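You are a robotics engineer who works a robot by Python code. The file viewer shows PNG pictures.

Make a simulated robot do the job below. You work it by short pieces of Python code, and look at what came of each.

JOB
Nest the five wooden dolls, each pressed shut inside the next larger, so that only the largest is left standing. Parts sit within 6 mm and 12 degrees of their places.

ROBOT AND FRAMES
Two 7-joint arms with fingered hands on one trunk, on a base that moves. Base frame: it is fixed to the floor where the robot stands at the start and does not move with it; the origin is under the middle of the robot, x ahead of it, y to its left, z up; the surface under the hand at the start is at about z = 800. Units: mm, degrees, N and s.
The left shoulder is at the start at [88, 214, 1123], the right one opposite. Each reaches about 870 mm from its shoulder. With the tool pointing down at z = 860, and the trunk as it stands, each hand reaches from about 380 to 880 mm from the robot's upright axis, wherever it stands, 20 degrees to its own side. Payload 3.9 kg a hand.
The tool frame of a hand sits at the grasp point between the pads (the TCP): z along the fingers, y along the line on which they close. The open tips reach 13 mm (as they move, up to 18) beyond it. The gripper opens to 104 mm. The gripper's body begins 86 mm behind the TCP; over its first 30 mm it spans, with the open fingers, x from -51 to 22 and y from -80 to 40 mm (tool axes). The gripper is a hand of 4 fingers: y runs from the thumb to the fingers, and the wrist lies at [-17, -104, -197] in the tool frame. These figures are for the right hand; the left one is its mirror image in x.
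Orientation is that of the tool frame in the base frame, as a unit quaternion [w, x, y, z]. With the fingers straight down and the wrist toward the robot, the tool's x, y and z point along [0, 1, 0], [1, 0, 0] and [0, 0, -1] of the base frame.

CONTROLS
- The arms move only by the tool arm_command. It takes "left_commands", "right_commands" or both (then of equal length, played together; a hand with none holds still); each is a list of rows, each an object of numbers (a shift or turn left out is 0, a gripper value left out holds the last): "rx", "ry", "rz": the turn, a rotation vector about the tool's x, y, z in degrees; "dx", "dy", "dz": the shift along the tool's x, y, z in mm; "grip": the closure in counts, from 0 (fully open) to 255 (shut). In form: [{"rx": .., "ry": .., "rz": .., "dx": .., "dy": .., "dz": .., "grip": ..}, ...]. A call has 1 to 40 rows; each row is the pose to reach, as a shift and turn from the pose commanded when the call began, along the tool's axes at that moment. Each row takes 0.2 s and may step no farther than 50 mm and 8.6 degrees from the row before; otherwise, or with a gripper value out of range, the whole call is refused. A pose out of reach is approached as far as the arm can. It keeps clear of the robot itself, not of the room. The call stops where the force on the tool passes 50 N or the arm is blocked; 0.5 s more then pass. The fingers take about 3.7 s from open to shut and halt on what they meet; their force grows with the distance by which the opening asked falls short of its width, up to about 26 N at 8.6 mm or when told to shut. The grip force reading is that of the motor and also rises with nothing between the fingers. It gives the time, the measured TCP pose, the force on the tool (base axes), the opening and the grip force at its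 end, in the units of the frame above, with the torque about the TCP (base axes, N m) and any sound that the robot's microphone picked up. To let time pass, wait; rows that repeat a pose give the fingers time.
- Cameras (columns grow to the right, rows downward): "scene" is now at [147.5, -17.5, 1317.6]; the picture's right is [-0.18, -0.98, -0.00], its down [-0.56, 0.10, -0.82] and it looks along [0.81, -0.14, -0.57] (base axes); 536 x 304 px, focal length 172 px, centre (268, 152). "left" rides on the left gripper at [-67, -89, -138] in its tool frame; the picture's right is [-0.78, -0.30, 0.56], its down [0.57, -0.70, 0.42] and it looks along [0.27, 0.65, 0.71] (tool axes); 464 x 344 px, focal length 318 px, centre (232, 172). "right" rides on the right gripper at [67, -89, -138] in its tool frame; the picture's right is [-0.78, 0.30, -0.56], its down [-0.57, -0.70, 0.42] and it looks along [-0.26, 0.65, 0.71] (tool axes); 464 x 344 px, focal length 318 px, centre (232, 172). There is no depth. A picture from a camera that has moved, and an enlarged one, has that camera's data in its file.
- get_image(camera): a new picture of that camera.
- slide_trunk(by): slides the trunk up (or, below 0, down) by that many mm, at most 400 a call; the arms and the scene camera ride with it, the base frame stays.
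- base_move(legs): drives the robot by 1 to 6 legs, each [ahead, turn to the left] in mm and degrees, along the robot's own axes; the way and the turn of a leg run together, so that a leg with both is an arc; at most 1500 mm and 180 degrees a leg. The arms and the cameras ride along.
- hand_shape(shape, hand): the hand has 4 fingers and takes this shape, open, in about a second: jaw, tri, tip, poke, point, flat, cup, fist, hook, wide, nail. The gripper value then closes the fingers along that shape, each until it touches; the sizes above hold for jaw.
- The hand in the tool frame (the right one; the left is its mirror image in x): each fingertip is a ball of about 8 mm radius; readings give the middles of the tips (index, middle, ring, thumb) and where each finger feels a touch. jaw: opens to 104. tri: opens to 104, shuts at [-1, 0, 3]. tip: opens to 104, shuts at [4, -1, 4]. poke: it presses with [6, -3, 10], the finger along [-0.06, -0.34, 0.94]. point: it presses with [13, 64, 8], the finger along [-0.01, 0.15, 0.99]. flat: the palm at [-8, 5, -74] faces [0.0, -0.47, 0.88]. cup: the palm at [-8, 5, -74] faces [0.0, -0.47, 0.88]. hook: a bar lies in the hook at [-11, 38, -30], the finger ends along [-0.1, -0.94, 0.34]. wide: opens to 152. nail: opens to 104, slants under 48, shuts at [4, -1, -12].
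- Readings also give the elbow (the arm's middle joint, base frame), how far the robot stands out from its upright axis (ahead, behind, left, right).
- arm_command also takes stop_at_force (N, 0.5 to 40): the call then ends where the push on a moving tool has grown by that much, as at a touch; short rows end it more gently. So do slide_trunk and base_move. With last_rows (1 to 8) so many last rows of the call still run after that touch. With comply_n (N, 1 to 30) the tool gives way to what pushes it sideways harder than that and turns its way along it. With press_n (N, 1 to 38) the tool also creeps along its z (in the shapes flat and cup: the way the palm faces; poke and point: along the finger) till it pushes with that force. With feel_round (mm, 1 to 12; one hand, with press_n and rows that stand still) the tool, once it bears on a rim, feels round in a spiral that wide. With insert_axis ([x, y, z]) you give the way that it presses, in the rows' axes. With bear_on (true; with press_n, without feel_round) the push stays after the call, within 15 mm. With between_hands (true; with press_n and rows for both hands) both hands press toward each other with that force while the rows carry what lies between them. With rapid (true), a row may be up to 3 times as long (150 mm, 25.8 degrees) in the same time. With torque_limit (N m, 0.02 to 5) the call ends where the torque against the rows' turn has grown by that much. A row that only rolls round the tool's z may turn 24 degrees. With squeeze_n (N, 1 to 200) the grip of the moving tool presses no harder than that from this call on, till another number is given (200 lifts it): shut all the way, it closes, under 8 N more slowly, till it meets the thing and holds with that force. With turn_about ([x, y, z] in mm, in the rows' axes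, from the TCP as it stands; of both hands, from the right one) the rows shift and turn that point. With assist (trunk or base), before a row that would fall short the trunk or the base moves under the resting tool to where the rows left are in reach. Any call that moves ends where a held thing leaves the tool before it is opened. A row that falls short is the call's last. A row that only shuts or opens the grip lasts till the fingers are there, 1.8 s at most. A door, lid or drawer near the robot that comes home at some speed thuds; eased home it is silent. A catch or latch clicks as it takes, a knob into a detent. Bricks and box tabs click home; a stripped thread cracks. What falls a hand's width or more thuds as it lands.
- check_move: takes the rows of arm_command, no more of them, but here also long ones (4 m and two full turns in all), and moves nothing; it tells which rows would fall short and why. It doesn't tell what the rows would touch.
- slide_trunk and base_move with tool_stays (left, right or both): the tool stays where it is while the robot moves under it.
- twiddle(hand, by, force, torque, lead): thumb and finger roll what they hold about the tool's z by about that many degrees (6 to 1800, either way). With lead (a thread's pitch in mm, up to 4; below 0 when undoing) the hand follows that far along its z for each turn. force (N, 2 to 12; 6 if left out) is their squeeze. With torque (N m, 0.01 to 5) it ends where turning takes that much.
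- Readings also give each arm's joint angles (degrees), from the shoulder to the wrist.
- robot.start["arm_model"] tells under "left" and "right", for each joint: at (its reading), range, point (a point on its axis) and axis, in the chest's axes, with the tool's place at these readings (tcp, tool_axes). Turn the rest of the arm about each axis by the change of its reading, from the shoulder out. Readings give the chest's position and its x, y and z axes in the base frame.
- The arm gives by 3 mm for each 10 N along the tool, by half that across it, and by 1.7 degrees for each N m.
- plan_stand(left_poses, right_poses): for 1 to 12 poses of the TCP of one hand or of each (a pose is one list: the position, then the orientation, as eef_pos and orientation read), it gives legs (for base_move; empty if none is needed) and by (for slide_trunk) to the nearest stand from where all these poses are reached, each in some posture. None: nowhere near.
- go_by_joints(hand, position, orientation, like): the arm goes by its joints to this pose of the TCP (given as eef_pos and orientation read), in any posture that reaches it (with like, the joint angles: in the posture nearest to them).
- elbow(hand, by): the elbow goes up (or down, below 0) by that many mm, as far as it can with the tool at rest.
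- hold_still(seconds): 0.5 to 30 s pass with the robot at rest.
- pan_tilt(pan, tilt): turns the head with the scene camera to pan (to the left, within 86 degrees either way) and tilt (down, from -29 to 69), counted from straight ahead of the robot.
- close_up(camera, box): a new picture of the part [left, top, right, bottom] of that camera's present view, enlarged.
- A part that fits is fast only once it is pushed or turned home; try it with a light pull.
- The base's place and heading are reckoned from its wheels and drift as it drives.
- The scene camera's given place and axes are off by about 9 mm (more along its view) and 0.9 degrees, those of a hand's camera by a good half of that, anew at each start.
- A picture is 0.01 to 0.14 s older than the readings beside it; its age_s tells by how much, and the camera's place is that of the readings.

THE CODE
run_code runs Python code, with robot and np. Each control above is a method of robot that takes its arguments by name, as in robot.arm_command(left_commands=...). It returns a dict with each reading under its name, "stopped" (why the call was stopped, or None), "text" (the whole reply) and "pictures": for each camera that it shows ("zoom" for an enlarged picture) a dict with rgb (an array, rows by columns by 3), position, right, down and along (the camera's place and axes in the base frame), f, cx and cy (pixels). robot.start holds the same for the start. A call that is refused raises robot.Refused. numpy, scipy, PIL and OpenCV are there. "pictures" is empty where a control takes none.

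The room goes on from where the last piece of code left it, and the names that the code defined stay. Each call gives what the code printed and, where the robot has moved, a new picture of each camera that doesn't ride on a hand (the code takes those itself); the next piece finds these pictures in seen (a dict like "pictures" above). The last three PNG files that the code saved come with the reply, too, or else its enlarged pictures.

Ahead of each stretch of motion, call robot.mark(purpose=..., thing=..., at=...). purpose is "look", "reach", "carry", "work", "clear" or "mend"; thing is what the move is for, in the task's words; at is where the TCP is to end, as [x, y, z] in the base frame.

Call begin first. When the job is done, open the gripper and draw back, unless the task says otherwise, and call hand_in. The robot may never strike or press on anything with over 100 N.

Request:
begin()

```text
The code runs in /workdir/runs/start0.
t: 0.0
left_eef_pos: [575.6, -26.0, 1147.1]
left_orientation: [0.0, 0.707, 0.707, -0.001]
left_contact_force: [-0.8, -0.9, -0.5]
left_ft_torque: [0.02, 0.0, -0.03]
left_width: 103.7
left_finger_force: 0.0
left_shape: jaw
left_fingertips: [[-11.5, 59.4, 3.0], [11.1, 60.3, 4.0], [34.9, 60.1, -0.4], [0.4, -60.3, 1.2]]
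left_joint angles: [117.2, 47.2, -78.7, 77.5, -91.1, 83.6, -123.4]
left_elbow: [319.3, 291.6, 1278.9]
right_eef_pos: [412.9, -444.2, 1099.5]
right_orientation: [0.0, 0.707, 0.707, 0.0]
right_contact_force: [-0.3, -0.3, -0.3]
right_ft_torque: [-0.01, 0.01, -0.02]
right_width: 103.9
right_finger_force: 0.0
right_shape: jaw
right_fingertips: [[12.1, 58.7, 3.1], [-10.8, 59.8, 3.9], [-35.5, 59.2, 0.1], [-0.2, -60.3, 0.9]]
right_joint angles: [3.3, 69.2, 45.5, 126.5, 81.0, -108.1, 22.4]
right_elbow: [102.2, -499.5, 1012.8]
trunk travel left (down, up): [-547.0, 393.0]
robot x, y, heading: [0.7, -0.1, 0.2]
stands out: [654.0, 235.0, 360.0, 572.0]
chest position: [0.4, -1.1, 1093.8]
chest axes: [[1.0, 0.0, -0.0002], [0.0, 1.0, 0.0001], [0.0002, -0.0001, 1.0]]
head pan, tilt: [-10.1, 34.6]
at 0 s; pictures: scene
```

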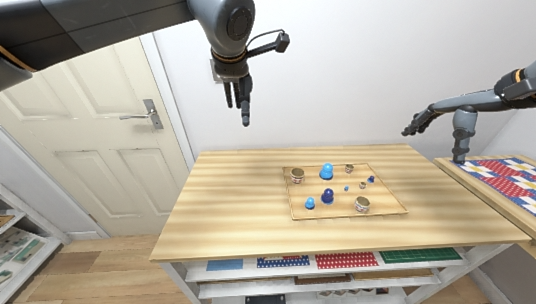

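```python
r=robot.close_up(camera="scene", box=[270,145,420,230])
print(r['text'])
z=r['pictures']['zoom']
print({k:v for k,v in z.items() if k!='rgb'}, z['rgb'].shape)
print({k:v for k,v in robot.start.items() if k not in('pictures','text')})
```

```text
3.57 times; it has an f, cx and cy of its own
{'position': array([ 147.5,  -17.5, 1317.6]), 'right': array([-1.755e-01, -9.845e-01, -1.000e-04]), 'down': array([-0.5594,  0.0998, -0.8229]), 'along': array([ 0.8101, -0.1443, -0.5682]), 'f': 612.8, 'cx': -7.1, 'cy': 25.1, 'age_s': 0.028} (304, 536, 3)
{'stopped': None, 't': 0.0, 'left_eef_pos': [575.6, -26.0, 1147.1], 'left_orientation': [0.0, 0.707, 0.707, -0.001], 'left_contact_force': [-0.8, -0.9, -0.5], 'left_ft_torque': [0.02, 0.0, -0.03], 'left_width': 103.7, 'left_finger_force': 0.0, 'left_shape': 'jaw', 'left_fingertips': [[-11.5, 59.4, 3.0], [11.1, 60.3, 4.0], [34.9, 60.1, -0.4], [0.4, -60.3, 1.2]], 'left_joint angles': [117.2, 47.2, -78.7, 77.5, -91.1, 83.6, -123.4], 'left_elbow': [319.3, 291.6, 1278.9], 'right_eef_pos': [412.9, -444.2, 1099.5], 'right_orientation': [0.0, 0.707, 0.707, 0.0], 'right_contact_force': [-0.3, -0.3, -0.3], 'right_ft_torque': [-0.01, 0.01, -0.02], 'right_width': 103.9, 'right_finger_force': 0.0, 'right_shape': 'jaw', 'right_fingertips': [[12.1, 58.7, 3.1], [-10.8, 59.8, 3.9], [-35.5, 59.2, 0.1], [-0.2, -60.3, 0.9]], 'right_joint angles': [3.3, 69.2, 45.5, 126.5, 81.0, -108.1, 22.4], 'right_elbow': [102.2, -499.5, 1012.8], 'trunk travel left (down, up)': [-547.0, 393.0], 'robot x, y, heading': [0.7, -0.1, 0.2], 'stands out': [654.0, 235.0, 360.0, 572.0], 'chest position': [0.4, -1.1, 1093.8], 'chest axes': [[1.0, 0.0, -0.0002], [0.0, 1.0, 0.0001], [0.0002, -0.0001, 1.0]], 'head pan, tilt': [-10.1, 34.6], 'arm_model': {'left': {'at': [117.22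, 47.18, -78.67, 77.53, -91.15, 83.62, -123.4], 'range': [[-66.0, 170.0], [-23.0, 147.0], [-147.0, 147.0], [2.0, 144.0], [-164.0, 164.0], [-115.0, 115.0], [-172.0, 172.0]], 'point': [[69.8, 153.7, 0.1], [88.1, 214.4, 28.7], [154.9, 245.6, 74.3], [321.1, 290.9, 184.7], [396.2, 216.9, 225.4], [472.0, -9.2, 250.3], [505.1, -9.2, 206.4]], 'axis': [[0.0, -0.9554, -0.2954], [-0.4575, -0.2627, 0.8495], [-0.7701, -0.3605, -0.5262], [0.5359, 0.0817, -0.8403], [-0.504, 0.8294, -0.2408], [0.6664, 0.5509, 0.5024], [-0.602, -0.0001, 0.7985]], 'slides': [False, False, False, False, False, False, False], 'tcp': [576.5, -26.0, 53.8], 'tool_axes': [[-0.0004, 1.0, -0.0002], [1.0, 0.0004, 0.0002], [0.0002, -0.0002, -1.0]]}, 'right': {'at': [3.28, 69.16, 45.5, 126.53, 80.96, -108.07, 22.35], 'range': [[-66.0, 170.0], [-23.0, 147.0], [-147.0, 147.0], [2.0, 144.0], [-164.0, 164.0], [-115.0, 115.0], [-172.0, 172.0]], 'point': [[69.8, -153.4, 0.1], [71.0, -222.9, 0.1], [74.1, -303.9, -30.6], [101.1, -500.3, -81.4], [170.0, -487.5, 7.3], [308.1, -460.6, 201.4], [341.3, -460.6, 157.5]], 'axis': [[0.0, -0.9553, 0.2957], [-0.9984, -0.0169, -0.0548], [0.0353, -0.9343, -0.3547], [-0.7437, -0.2616, 0.6152], [0.5155, 0.3616, 0.7769], [0.3036, -0.9249, 0.229], [0.6019, -0.0002, -0.7986]], 'slides': [False, False, False, False, False, False, False], 'tcp': [412.6, -443.9, 4.9], 'tool_axes': [[0.0001, 1.0, -0.0001], [1.0, -0.0001, 0.0001], [0.0001, -0.0001, -1.0]]}}}
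at 0 s; pictures: 002_zoom.png
```

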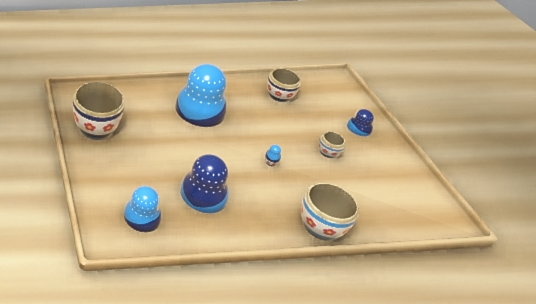

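```python
from PIL import Image
import cv2, pickle
Z={}
def zoom(cam,box,name=None):
    r=robot.close_up(camera=cam, box=[float(b) for b in box]); z=r['pictures']['zoom']
    if name: Z[name]=z
    return z
def save(img,name,s=1):
    im=Image.fromarray(np.asarray(img).astype(np.uint8))
    if s!=1: im=im.resize((int(im.width*s),int(im.height*s)),Image.BICUBIC)
    im.save(name)
a=zoom('scene',[280,155,360,200],'a');b=zoom('scene',[295,177,375,222],'b');c=zoom('scene',[320,155,400,200],'c')
for n in 'abc':
    save(Z[n]['rgb'],n+'.png',2.5); print({k:v for k,v in Z[n].items() if k!='rgb'},Z[n]['rgb'].shape)
```

```text
{'position': array([ 147.5,  -17.5, 1317.6]), 'right': array([-1.755e-01, -9.845e-01, -1.000e-04]), 'down': array([-0.5594,  0.0998, -0.8229]), 'along': array([ 0.8101, -0.1443, -0.5682]), 'f': 1148.9, 'cx': -80.4, 'cy': -18.8, 'age_s': 0.028} (304, 536, 3)
{'position': array([ 147.5,  -17.5, 1317.6]), 'right': array([-1.755e-01, -9.845e-01, -1.000e-04]), 'down': array([-0.5594,  0.0998, -0.8229]), 'along': array([ 0.8101, -0.1443, -0.5682]), 'f': 1148.9, 'cx': -180.9, 'cy': -166.2, 'age_s': 0.028} (304, 536, 3)
{'position': array([ 147.5,  -17.5, 1317.6]), 'right': array([-1.755e-01, -9.845e-01, -1.000e-04]), 'down': array([-0.5594,  0.0998, -0.8229]), 'along': array([ 0.8101, -0.1443, -0.5682]), 'f': 1148.9, 'cx': -348.4, 'cy': -18.8, 'age_s': 0.028} (304, 536, 3)
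at 0 s; pictures: a.png, b.png, c.png
```

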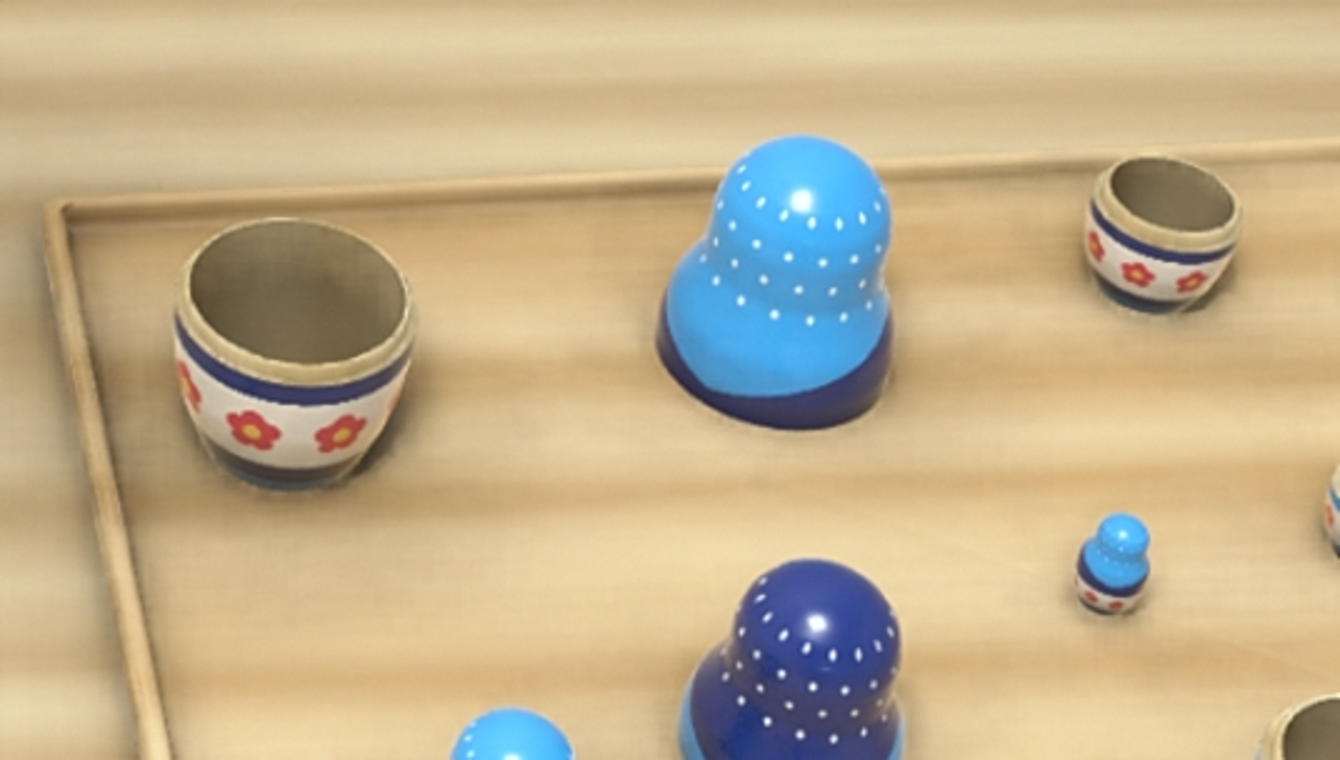

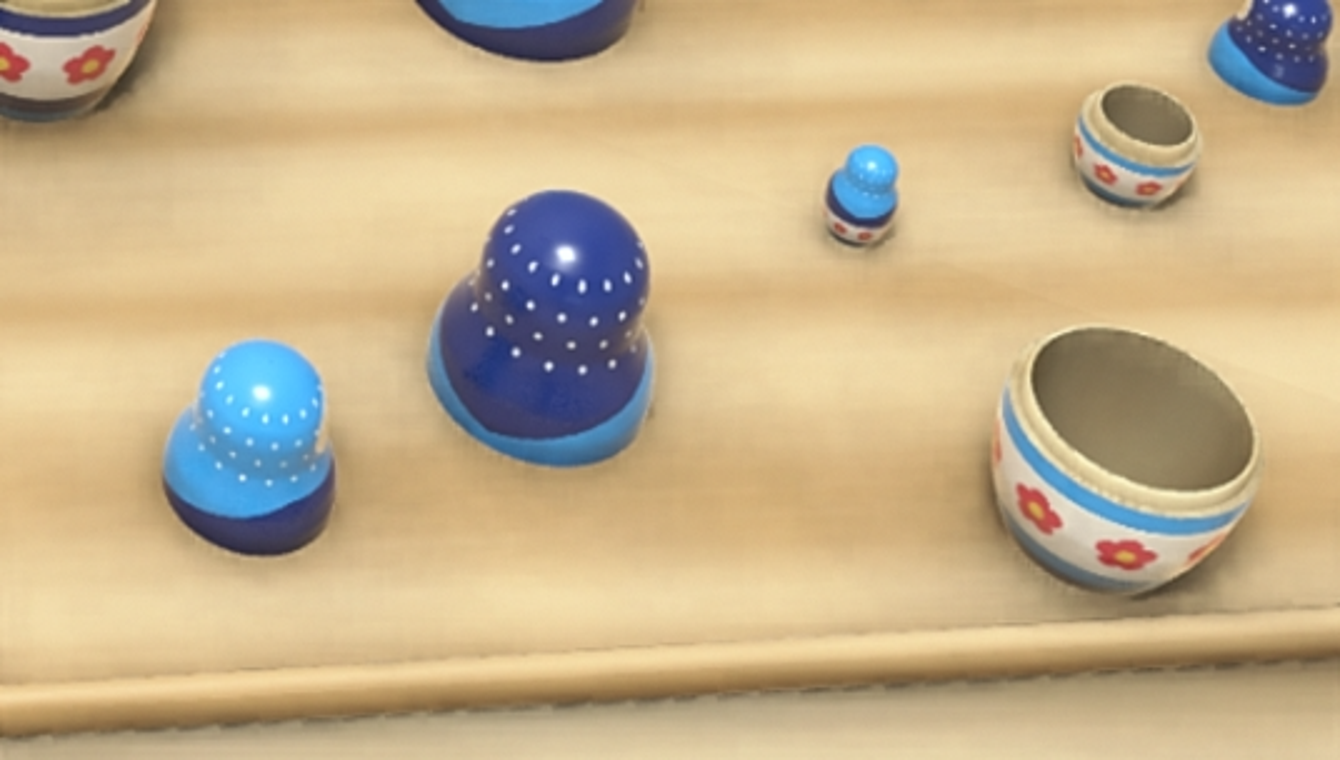

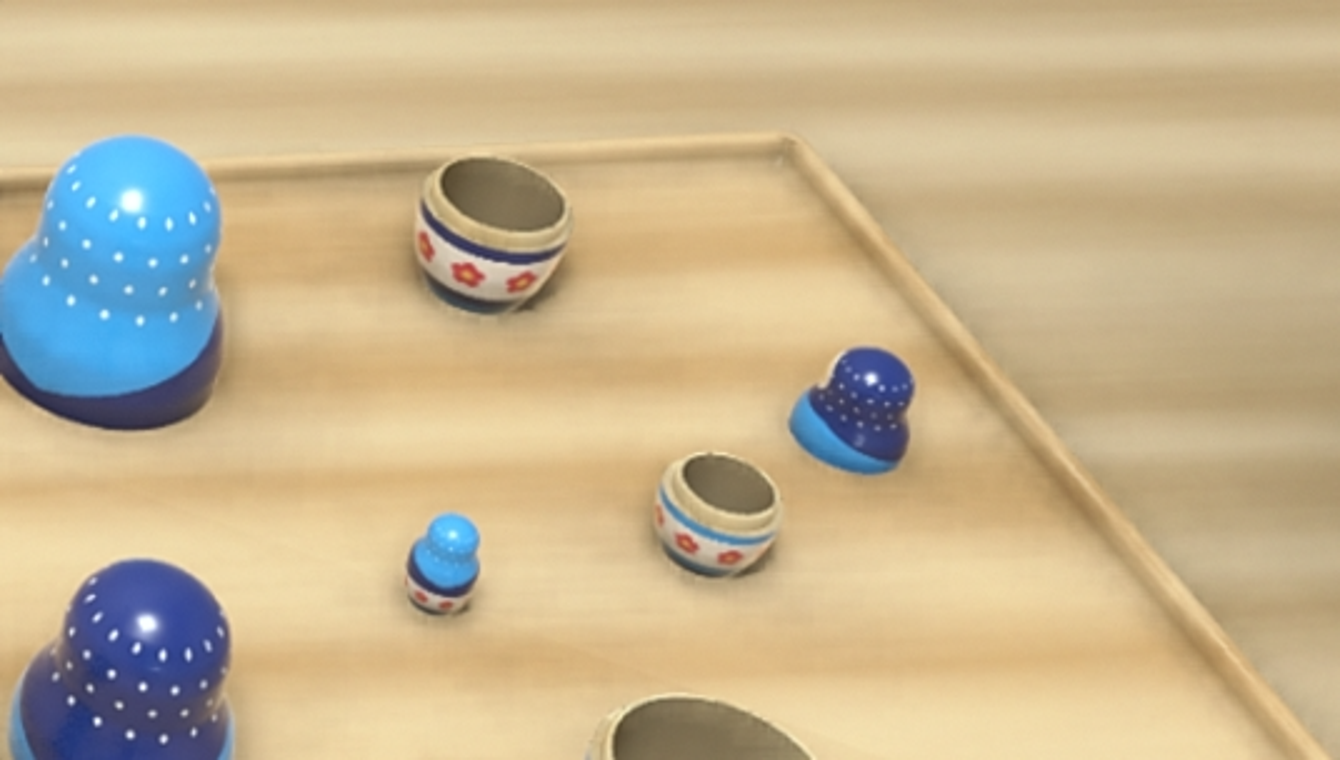

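```python
def ray(p,u,v):
    d=np.array(p['along'])+np.array(p['right'])*(u-p['cx'])/p['f']+np.array(p['down'])*(v-p['cy'])/p['f']
    return np.array(p['position'],float), d/np.linalg.norm(d)
def onz(p,u,v,z):
    o,d=ray(p,u,v); return o+d*(z-o[2])/d[2]
def proj(p,X):
    X=np.asarray(X,float)-np.array(p['position'])
    w=X@np.array(p['along'])
    return np.stack([p['cx']+p['f']*(X@np.array(p['right']))/w, p['cy']+p['f']*(X@np.array(p['down']))/w],-1)
z0=z
for n,(u,v) in dict(B1=(99,125),T1=(202,113),B3=(284,94),T4=(361,130),B4=(332,151),D5=(273,161),T2=(205,196),T3=(143,219),B2=(328,222),c1=(48,79),c2=(348,65),c3=(494,240),c4=(83,266)).items():
    print(n,onz(z0,u,v,803).round())
L0=robot.get_image(camera='left')['pictures']['left'];R0=robot.get_image(camera='right')['pictures']['right']
save(L0['rgb'],'l.png',2);save(R0['rgb'],'r.png',2)
save(robot.start['pictures']['scene']['rgb'],'s.png',2.5)
```

```text
B1 [ 652. -236.  803.]
T1 [ 650. -367.  803.]
B3 [ 664. -485.  803.]
T4 [ 589. -539.  803.]
B4 [ 565. -484.  803.]
D5 [ 563. -410.  803.]
T2 [ 530. -312.  803.]
T3 [ 514. -237.  803.]
B2 [ 478. -420.  803.]
c1 [ 746. -197.  803.]
c2 [ 704. -604.  803.]
c3 [ 430. -567.  803.]
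c4 [ 473. -162.  803.]
at 0 s; pictures: l.png, r.png, s.png
```

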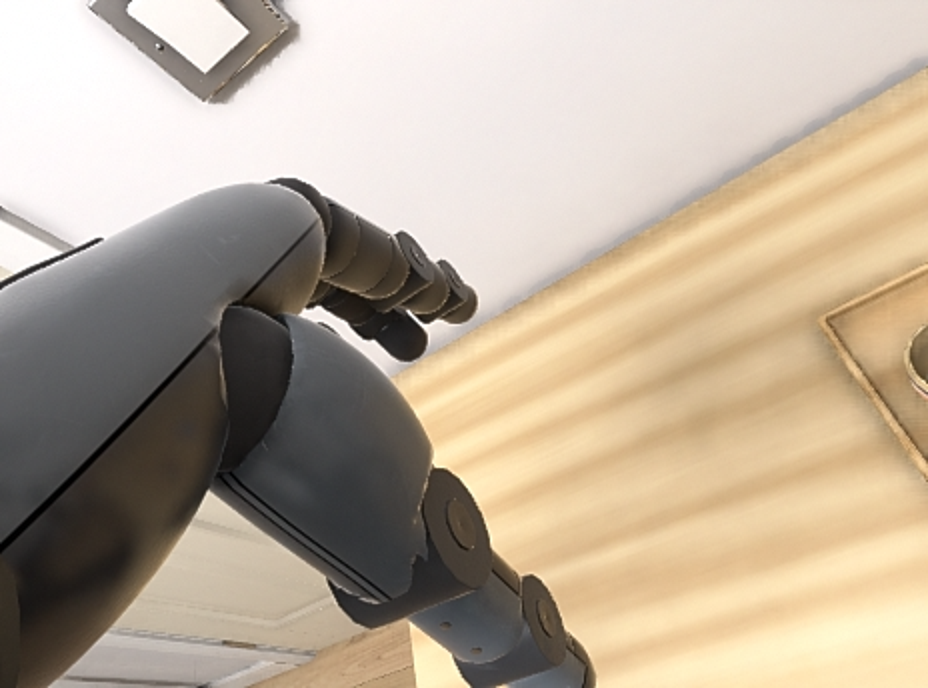

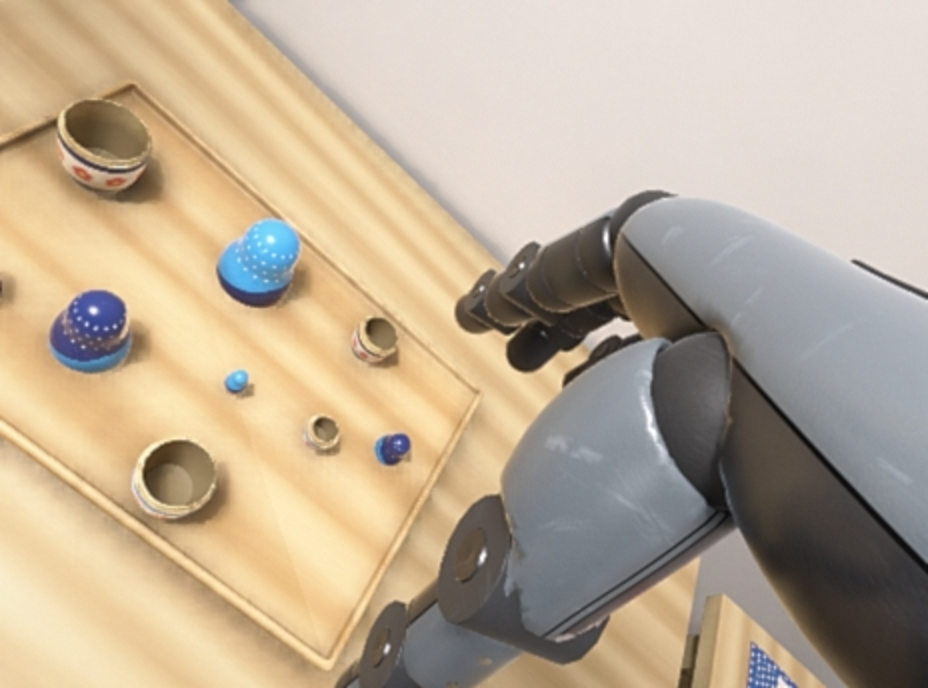

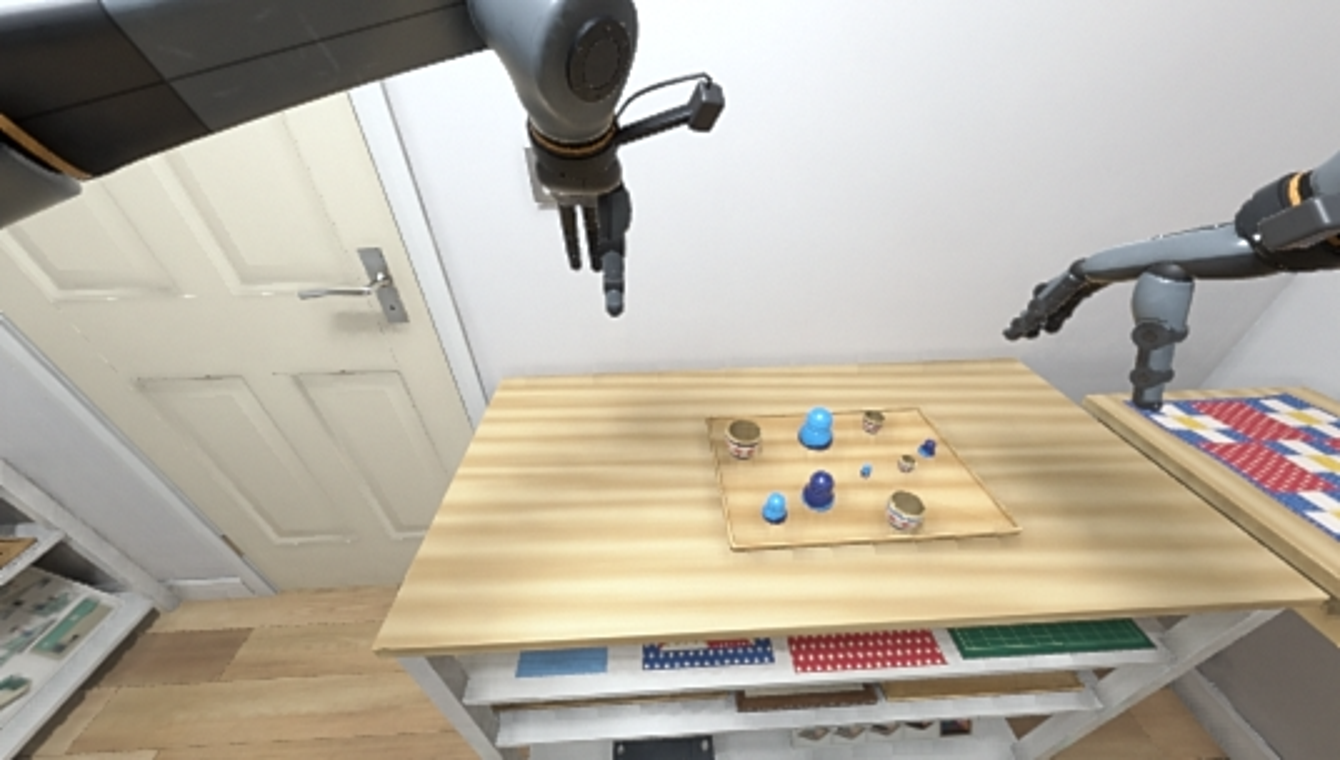

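```python
print({k:v for k,v in R0.items() if k!='rgb'})
def zoomat(cam,u,v,k=6,name=None):
    W,H=(536,304) if cam=='scene' else (464,344)
    w,h=W/k,H/k
    l=min(max(u-w/2,0),W-w); t=min(max(v-h/2,0),H-h)
    return zoom(cam,[l,t,l+w,t+h],name)
rp=dict(B1=(52,73),T1=(130,131),B3=(187,170),T4=(196,224),B4=(161,216),D5=(118,191),T2=(45,165),B2=(87,239))
for n,(u,v) in rp.items(): zoomat('right',u,v,6,'r0'+n)
def mosaic(ims,cols):
    h=max(i.shape[0] for i in ims);w=max(i.shape[1] for i in ims)
    rows=(len(ims)+cols-1)//cols
    M=np.zeros((rows*h,cols*w,3),np.uint8)
    for k,i in enumerate(ims): M[(k//cols)*h:(k//cols)*h+i.shape[0],(k%cols)*w:(k%cols)*w+i.shape[1]]=i
    return M
save(mosaic([Z['r0'+n]['rgb'] for n in ['B1','B2','B3','B4']],2),'m1.png',1.5)
save(mosaic([Z['r0'+n]['rgb'] for n in ['T1','T2','T4','D5']],2),'m2.png',1.5)
```

```text
{'position': array([ 323.6, -377. , 1237.1]), 'right': array([ 0.296 , -0.7765,  0.5562]), 'down': array([-0.702 , -0.5717, -0.4245]), 'along': array([ 0.6478, -0.2649, -0.7144]), 'f': 317.8, 'cx': 232.0, 'cy': 172.0, 'age_s': 0.033}
at 0 s; pictures: m1.png, m2.png
```

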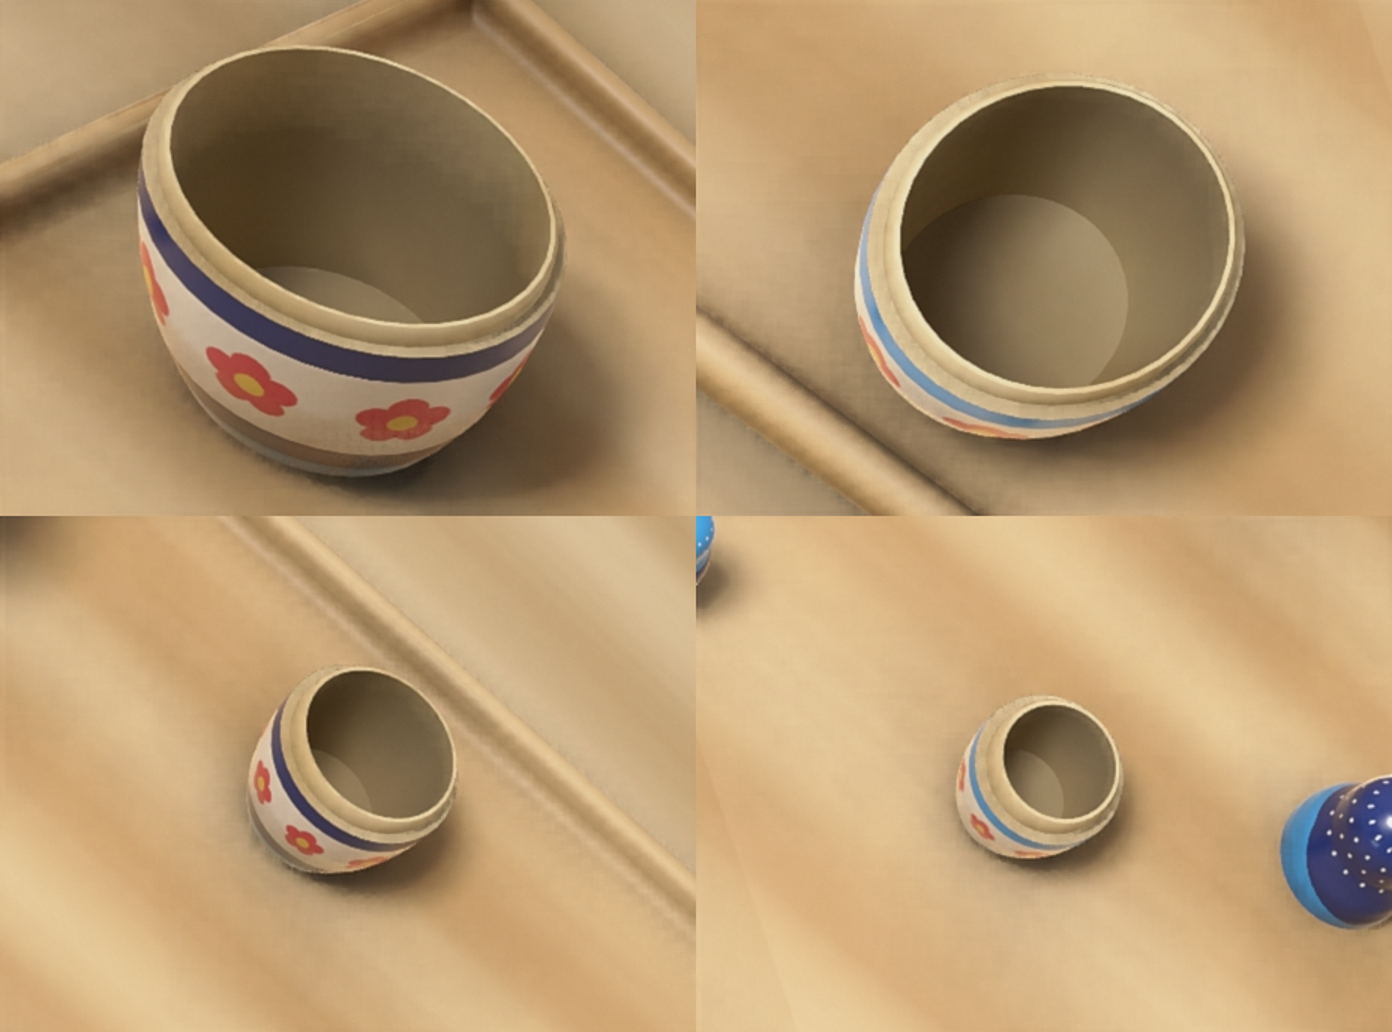

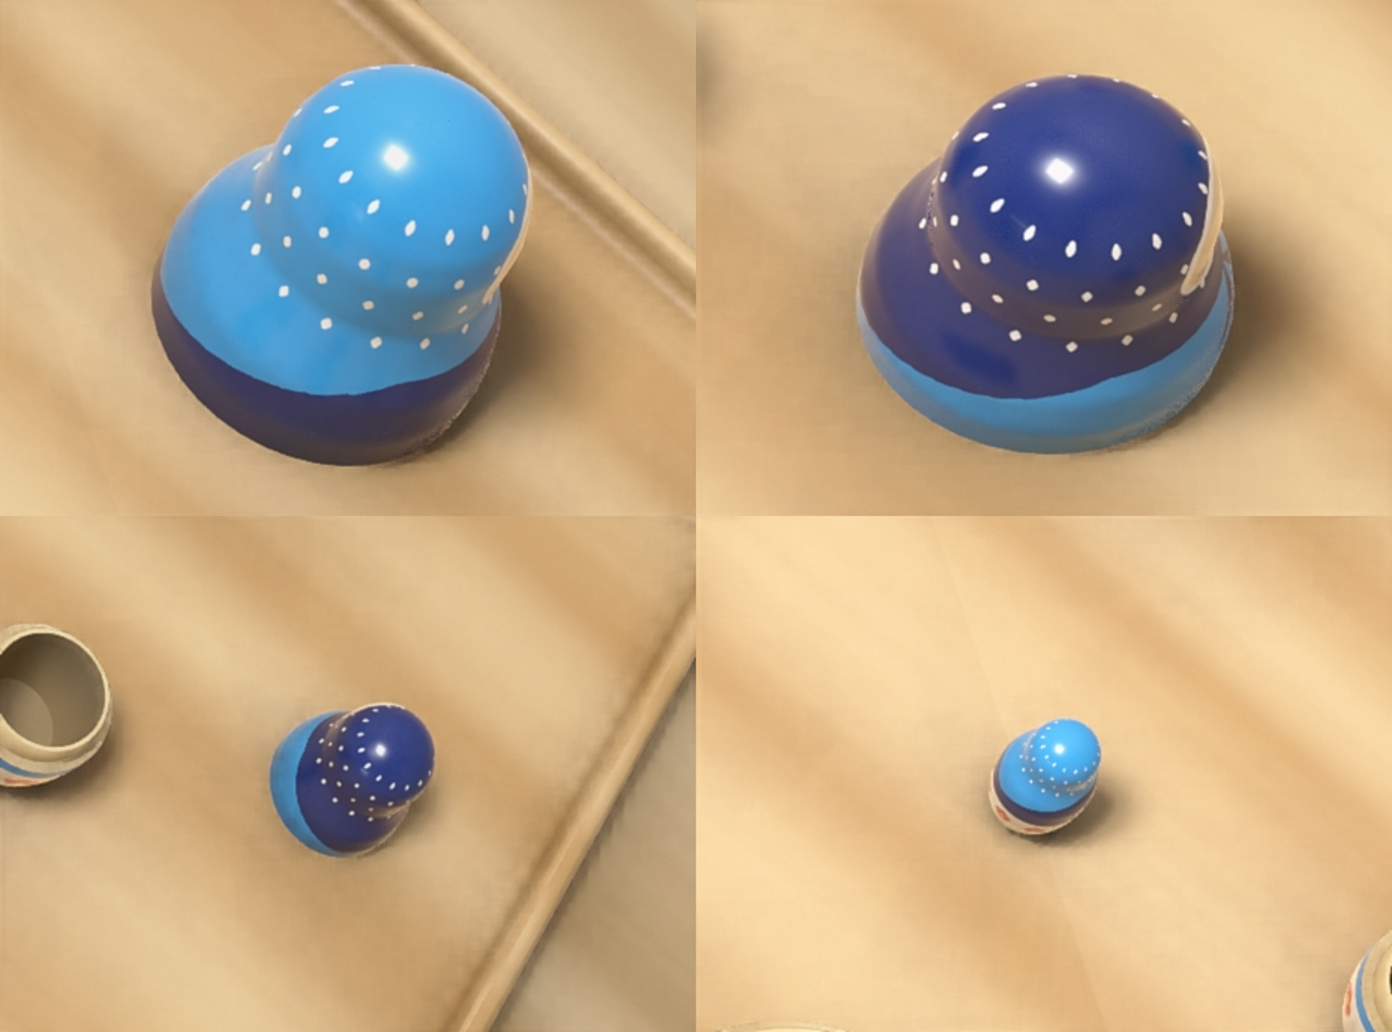

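```python
from scipy import ndimage as ndi, optimize as opt
S0=robot.start['pictures']['scene']
sp=dict(B1=(99,108),T1=(202,96),B3=(284,84),T4=(361,122),B4=(332,144),D5=(273,155),T2=(205,184),T3=(143,209),B2=(329,210))
for n,(u,v) in sp.items():
    uu,vv=proj(S0,onz(z0,u,v,803)); zoomat('scene',uu,vv,6,'s0'+n)
def fit_ell(P):
    (cx,cy),(a,b),ang=cv2.fitEllipse(P.astype(np.float32)); return cx,cy,a/2,b/2,np.radians(ang)
def ell_res(e,P):
    cx,cy,a,b,t=e; d=P-[cx,cy]; x=d@[np.cos(t),np.sin(t)]; y=d@[-np.sin(t),np.cos(t)]
    return (np.hypot(x/a,y/b)-1)*np.sqrt(a*b)
def rim_pts(p,seed,thr=None):
    g=ndi.gaussian_filter(p['rgb'].astype(float).mean(2),0.7)
    P=[]
    g0=g[int(seed[1]),int(seed[0])]
    for t in np.linspace(0,2*np.pi,120,endpoint=False):
        s=np.arange(0,260,0.25); u=seed[0]+s*np.cos(t); v=seed[1]+s*np.sin(t)
        val=ndi.map_coordinates(g,[v,u],order=1,mode='nearest')
        gr=np.gradient(val)*4
        idx=np.where(gr>(thr or 9))[0]
        if not len(idx): continue
        i=idx[0]; j=i+np.argmax(gr[i:i+14]); P.append([u[j]+.5,v[j]+.5])
    P=np.array(P)
    best=None; rng=np.random.default_rng(0)
    for _ in range(300):
        try: e=fit_ell(P[rng.choice(len(P),7,replace=False)])
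        except: continue
        if min(e[2:4])<3 or not np.isfinite(e).all(): continue
        m=np.abs(ell_res(e,P))<0.8
        if best is None or m.sum()>best.sum(): best=m
    e=fit_ell(P[best]); m=np.abs(ell_res(e,P))<1.0
    return P[m]
RP={}
seeds={'r0B1':(240,120),'r0B2':(250,150),'r0B3':(255,150),'r0B4':(244,162),'s0B1':(268,132),'s0B2':(270,138),'s0B3':(270,140),'s0B4':(270,142)}
ims=[]
for k,s in seeds.items():
    RP[k]=rim_pts(Z[k],s); im=Z[k]['rgb'].copy()
    for u,v in RP[k]: cv2.circle(im,(int(u),int(v)),1,(0,255,0),-1)
    ims.append(im); print(k,len(RP[k]))
save(mosaic(ims,3),'m1.png')
def blue_mask(p):
    a=ndi.gaussian_filter(p['rgb'].astype(float),(0.6,0.6,0))
    m=(a[...,2]>0.80*a[...,0])
    return m
SP={}
ims=[]
for k in ['r0T1','r0T2','r0T4','r0D5','s0T1','s0T2','s0T3','s0T4','s0D5']:
    p=Z[k]; m=blue_mask(p); m=ndi.binary_opening(m,iterations=1); lab,n=ndi.label(m); H,W=m.shape
    l=lab[H//2,W//2]; m=ndi.binary_fill_holes(lab==l)
    mm=cv2.resize(m.astype(np.uint8),None,fx=4,fy=4,interpolation=cv2.INTER_NEAREST)
    c=max(cv2.findContours(mm,cv2.RETR_EXTERNAL,cv2.CHAIN_APPROX_NONE)[0],key=len)[:,0,:]
    c=(c+.5)/4; c=c[np.linspace(0,len(c)-1,100).astype(int)]
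    SP[k]=c; im=p['rgb'].copy()
    for u,v in c: cv2.circle(im,(int(u),int(v)),1,(0,255,0),-1)
    ims.append(im)
save(mosaic(ims,3),'m2.png')
```

```text
r0B1 106
r0B2 120
r0B3 120
r0B4 107
s0B1 120
s0B2 119
s0B3 120
s0B4 119
at 0 s; pictures: m1.png, m2.png
```

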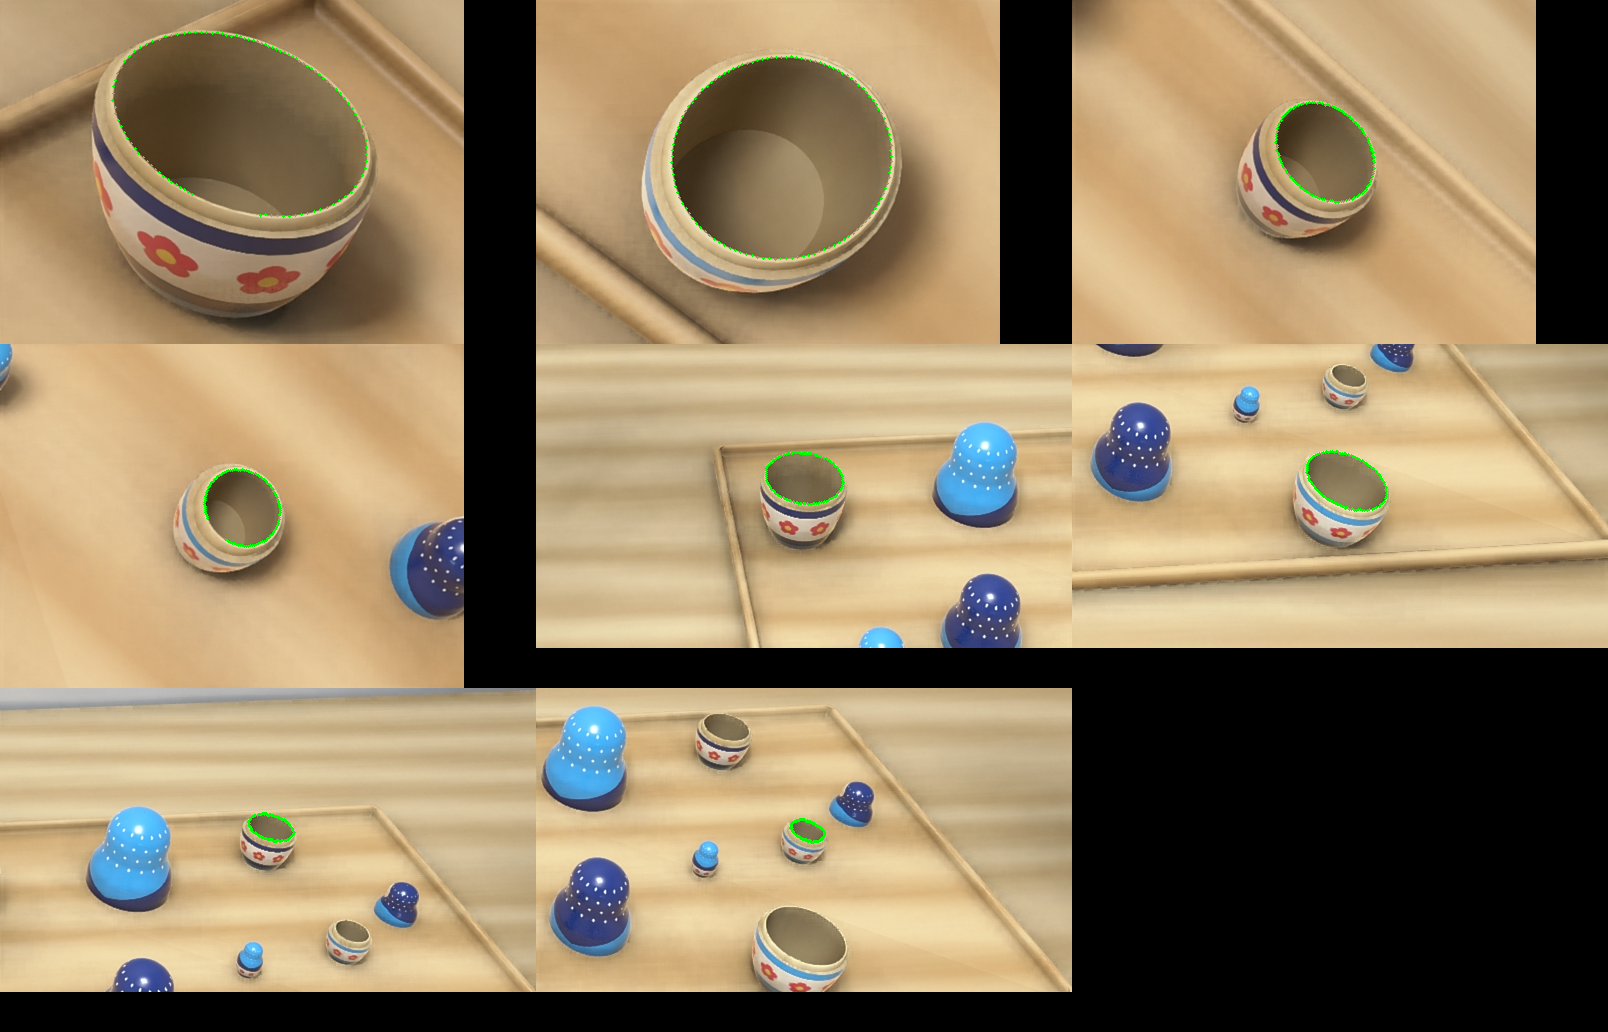

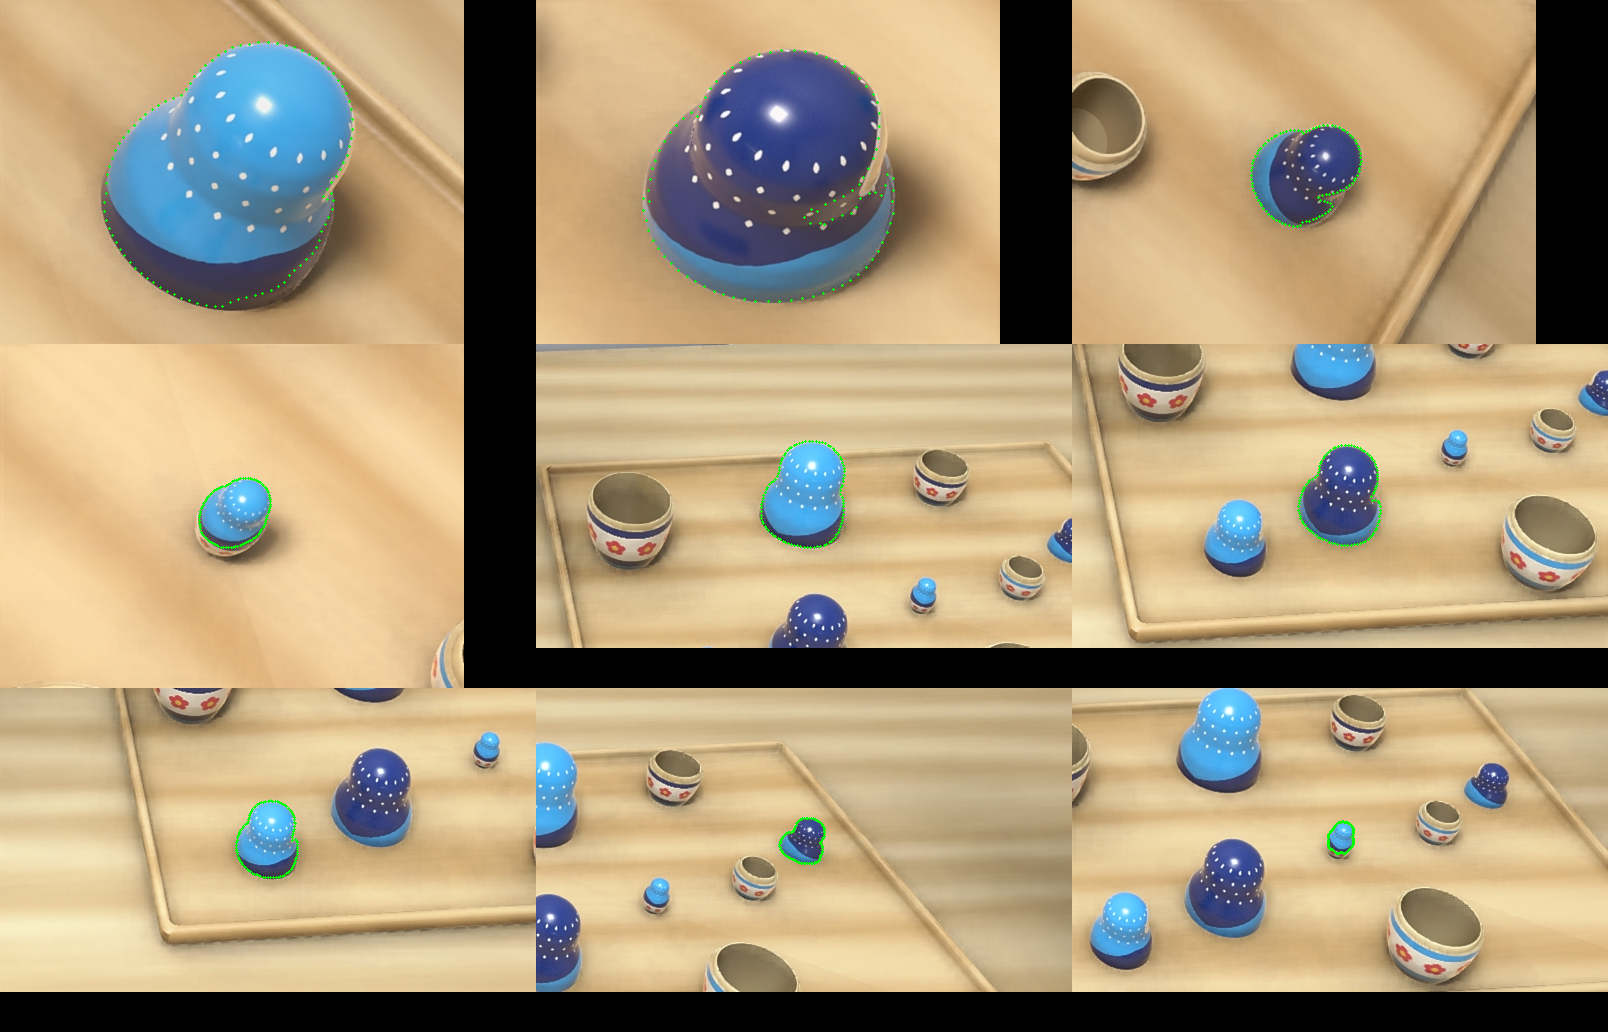

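```python
from scipy.spatial.transform import Rotation as Rot
from scipy.interpolate import CubicSpline
def corr(p,c):
    M=np.stack([p['right'],p['down'],p['along']],1).astype(float)
    U,_,Vt=np.linalg.svd(M); M=U@Vt
    M2=M@Rot.from_rotvec(np.radians(c[3:6])).as_matrix()
    q=dict(p); q['position']=np.array(p['position'])+M@c[:3]; q['right'],q['down'],q['along']=M2.T
    return q
def rays(p,P):
    d=np.array(p['along'])+np.outer((P[:,0]-p['cx'])/p['f'],p['right'])+np.outer((P[:,1]-p['cy'])/p['f'],p['down'])
    return np.array(p['position']),d/np.linalg.norm(d,axis=1)[:,None]
def circ_res(p,P,x,y,zz,r):
    o,d=rays(p,P); X=o+d*((zz-o[2])/d[:,2])[:,None]; e=X[:,:2]-[x,y]; n=np.linalg.norm(e,axis=1)
    k=(e/n[:,None]*d[:,:2]).sum(1)/d[:,2]
    return (n-r)/np.sqrt(1+k*k)
def sil_res(p,P,x,y,hs,rs):
    o,d=rays(p,P); t=(hs[None,:]-o[2])/d[:,2:3]
    ex=o[0]+d[:,0:1]*t-x; ey=o[1]+d[:,1:2]*t-y; n=np.hypot(ex,ey)
    f=n-rs[None,:]; i=f.argmin(1); j=np.arange(len(P))
    k=(ex[j,i]*d[:,0]+ey[j,i]*d[:,1])/n[j,i]/d[:,2]
    return f[j,i]/np.sqrt(1+k*k)
TK=np.array([0,.12,.25,.38,.5,.62,.75,.88,1.]); tt=1-np.linspace(1,0,90)**1.5
def prof(k): return CubicSpline(TK,np.r_[1,k])(tt)*np.sqrt(1-tt)
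k0=np.array([.98,.93,.82,.72,.72,.68,.52,0])/np.sqrt(1-np.minimum(TK[1:],.999)); k0[-1]=1.6
P0=dict(cs=np.zeros(6),cr=np.zeros(6),zt=np.array([803.]),k=k0,
 B1=np.array([652,-236,855,31.]),B2=np.array([478,-420,848,27.]),B3=np.array([664,-485,835,19.]),B4=np.array([565,-484,826,12.]),
 T1=np.array([650,-367,36,85.]),T2=np.array([530,-312,30,70.]),T3=np.array([514,-237,23,50.]),T4=np.array([589,-539,16,35.]))
def pack(D): return np.concatenate([np.ravel(D[k]) for k in D])
def unpack(x,D):
    o={};i=0
    for k in D: n=np.size(D[k]); o[k]=x[i:i+n]; i+=n
    return o
def cam(k,D): return corr(Z[k],D['cs'] if k[0]=='s' else D['cr'])
def resid(x):
    D=unpack(x,P0); R=[]
    for k,P in RP.items(): R.append(circ_res(cam(k,D),P[::3],*D[k[-2:]])/0.3)
    for k,P in SP.items():
        if k[-2]!='T': continue
        x_,y_,r,h=D[k[-2:]]; R.append(sil_res(cam(k,D),P[::2],x_,y_,D['zt'][0]+h*tt,r*prof(D['k']))/0.5)
    R=[np.sign(r)*np.sqrt(np.log1p(r*r)) for r in R]
    R+= [D['cs']/[5,5,8,.5,.5,.5],D['cr']/[3,3,4,.3,.3,.3],(D['zt']-803)/10,(D['k']-k0)/0.3]
    return np.concatenate(R)
def resid0(x):
    D=unpack(x,P0); R=[]
    for k,P in RP.items(): R.append(circ_res(cam(k,D),P[::3],*D[k[-2:]])/1)
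    for k,P in SP.items():
        if k[-2]!='T': continue
        x_,y_,r,h=D[k[-2:]]; R.append(sil_res(cam(k,D),P[::2],x_,y_,D['zt'][0]+h*tt,r*prof(D['k']))/3)
    R+= [D['cs']/[5,5,8,.5,.5,.5],D['cr']/[3,3,4,.3,.3,.3],(D['zt']-803)/10,(D['k']-k0)/0.1]
    return np.concatenate(R)
s=opt.least_squares(resid0,pack(P0),max_nfev=40); s=opt.least_squares(resid,s.x,max_nfev=60)
D=unpack(s.x,P0); sd=unpack(np.sqrt(np.diag(np.linalg.inv(s.jac.T@s.jac))),P0)
np.set_printoptions(suppress=True,precision=2,linewidth=160)
for k in D: print(k,D[k],sd[k])
print(s.cost,len(s.fun))
print(np.c_[tt,prof(D['k'])][::4].T)
```

```text
cs [ 4.31  0.89  9.84 -0.64 -0.11  0.77] [4.1  2.93 4.66 0.14 0.22 0.17]
cr [-1.36 -0.62 -1.91 -0.23  0.24 -0.49] [2.83 2.64 3.47 0.19 0.19 0.2 ]
zt [811.74] [6.25]
k [1.09 1.13 1.09 1.1  1.23 1.45 1.66 1.66] [0.01 0.01 0.02 0.03 0.02 0.02 0.08 0.28]
B1 [ 628.01 -223.22  858.36   24.92] [5.65 3.29 5.72 0.35]
B2 [ 458.71 -390.79  851.29   19.79] [3.98 3.23 5.73 0.27]
B3 [ 636.92 -456.6   841.69   14.6 ] [5.89 3.98 5.93 0.21]
B4 [ 542.81 -456.6   833.97    9.45] [4.82 3.84 5.97 0.14]
T1 [ 631.07 -351.35   26.62   66.6 ] [5.73 3.31 0.42 1.34]
T2 [ 515.36 -299.51   22.14   52.91] [4.47 2.99 0.35 1.21]
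T3 [ 502.62 -228.81   16.95   39.8 ] [4.35 3.05 0.29 1.03]
T4 [ 568.72 -512.87   11.87   27.45] [5.17 4.43 0.2  0.65]
122.90791349010837 683
[[0.   0.07 0.13 0.2  0.26 0.32 0.38 0.43 0.49 0.54 0.59 0.64 0.69 0.73 0.77 0.81 0.85 0.89 0.92 0.94 0.97 0.99 1.  ]
 [1.   1.02 1.02 1.01 0.97 0.92 0.86 0.81 0.78 0.77 0.76 0.76 0.75 0.73 0.71 0.67 0.62 0.56 0.49 0.4  0.3  0.19 0.06]]
at 0 s; pictures: none, as the robot has not moved
```

```python
ST=dict(robot.start)
def Rq(q): return Rot.from_quat([q[1],q[2],q[3],q[0]]).as_matrix()
def pose(): return np.array(ST['right_eef_pos'],float),Rq(ST['right_orientation'])
RD=np.array([[0,1,0],[1,0,0],[0,0,-1.]])
def rows_to(pts,Rt=None,grips=None):
    p,R=pose(); rows=[]
    rv=np.zeros(3) if Rt is None else Rot.from_matrix(R.T@Rt).as_rotvec(degrees=True)
    n=len(pts)
    for i,x in enumerate(pts):
        d=R.T@(np.asarray(x)-p); s=(i+1)/n; s=s*s*(3-2*s); r=rv*s
        row=dict(dx=float(d[0]),dy=float(d[1]),dz=float(d[2]),rx=float(r[0]),ry=float(r[1]),rz=float(r[2]))
        if grips is not None and grips[i] is not None: row['grip']=float(grips[i])
        rows.append(row)
    return rows
pts=[[500,-410,960],[540,-387,835],[543,-457,845],[569,-513,830],[637,-457,850],[637,-457,930],[503,-229,930],[503,-229,835],[459,-391,860],[459,-391,950],[515,-300,840],[628,-223,970],[628,-223,880],[631,-351,850]]
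print(robot.check_move(right_commands=rows_to(pts))['text'])
a=onz(cam('r0D5',D),248,156,D['zt'][0]+21);b=onz(cam('s0D5',D),271,143,D['zt'][0]+21);print(a,b)
```

```text
every row is in reach
right fingertips at the last pose, as now bent (base frame): [[690.0, -339.0, 846.0], [691.0, -362.0, 845.0], [690.0, -386.0, 849.0], [571.0, -351.0, 848.0]]
[ 541.96 -388.19  832.74] [ 541.28 -387.62  832.74]
at 0 s; pictures: scene
```

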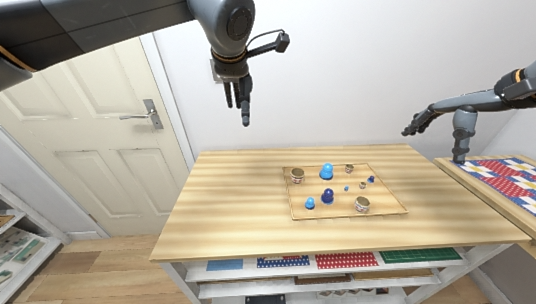

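```python
LOG=[]
def upd(r,show=True):
    global ST
    ST={**ST,**{k:v for k,v in r.items() if k!='pictures'}}; LOG.append({k:v for k,v in r.items() if k!='pictures'})
    if show: print('\n'.join(l for l in r['text'].split('\n') if not l.startswith(('left_','trunk','stands','chest','head','robot x','right_elbow','right_shape'))))
    return r
def path(way,vmax=32,nmin=3):
    p,_=pose(); W=np.array([p]+[np.array(w,float) for w in way])
    for _ in range(4):
        if len(W)<3: break
        N=[W[0]]
        for i in range(1,len(W)-1):
            a,b,c=W[i-1],W[i],W[i+1]; m=min(np.linalg.norm(a-b),np.linalg.norm(c-b))*0.25
            N+= [b+(a-b)/np.linalg.norm(a-b)*m,b+(c-b)/np.linalg.norm(c-b)*m]
        W=np.array(N+[W[-1]])
    s=np.r_[0,np.cumsum(np.linalg.norm(np.diff(W,axis=0),axis=1))]
    n=int(min(40,max(nmin,np.ceil(s[-1]*1.5/vmax)))); u=np.arange(1,n+1)/n; u=u*u*(3-2*u)*s[-1]
    return np.stack([np.interp(u,s,W[:,i]) for i in range(3)],1)
def move(way,grip=None,vmax=32,nmin=3,Rt=None,show=True,**kw):
    pts=path(way,vmax,nmin)
    return upd(robot.arm_command(right_commands=rows_to(pts,Rt,[grip]*len(pts)),**kw),show)
robot.mark(purpose='reach',thing='smallest doll',at=[540,-387,835])
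upd(robot.hand_shape(shape='tri',hand='right'))
r=move([[520,-392,960]],grip=120)
R1=robot.get_image(camera='right')['pictures']['right']; save(R1['rgb'],'r.png',2)
```

```text
t: 0.9
right_eef_pos: [412.8, -444.2, 1099.5]
right_orientation: [0.0, 0.707, 0.707, 0.0]
right_contact_force: [0.0, 0.1, -0.1]
right_ft_torque: [0.0, -0.02, 0.02]
right_width: 104.1
right_finger_force: 0.1
right_fingertips: [[12.1, 58.7, 3.1], [-10.8, 59.8, 3.9], [-30.1, -6.6, -50.9], [-0.2, -60.3, 0.9]]
right_joint angles: [3.3, 69.2, 45.5, 126.5, 81.0, -108.1, 22.4]
t: 3.1
right_eef_pos: [519.8, -392.3, 960.2]
right_orientation: [-0.001, 0.707, 0.707, -0.001]
right_contact_force: [0.2, 0.4, -0.8]
right_ft_torque: [0.01, 0.0, -0.02]
right_width: 54.2
right_finger_force: 0.0
right_fingertips: [[10.3, 34.7, 3.8], [-11.3, 35.3, 2.4], [-30.5, -7.0, -53.6], [0.2, -36.0, 3.1]]
right_joint angles: [1.5, 74.4, 12.3, 124.5, 65.1, -78.3, 31.1]
right joints allow a turn about the tool's z of: [140.0, -200.0]
at 3 s; pictures: scene, r.png
```

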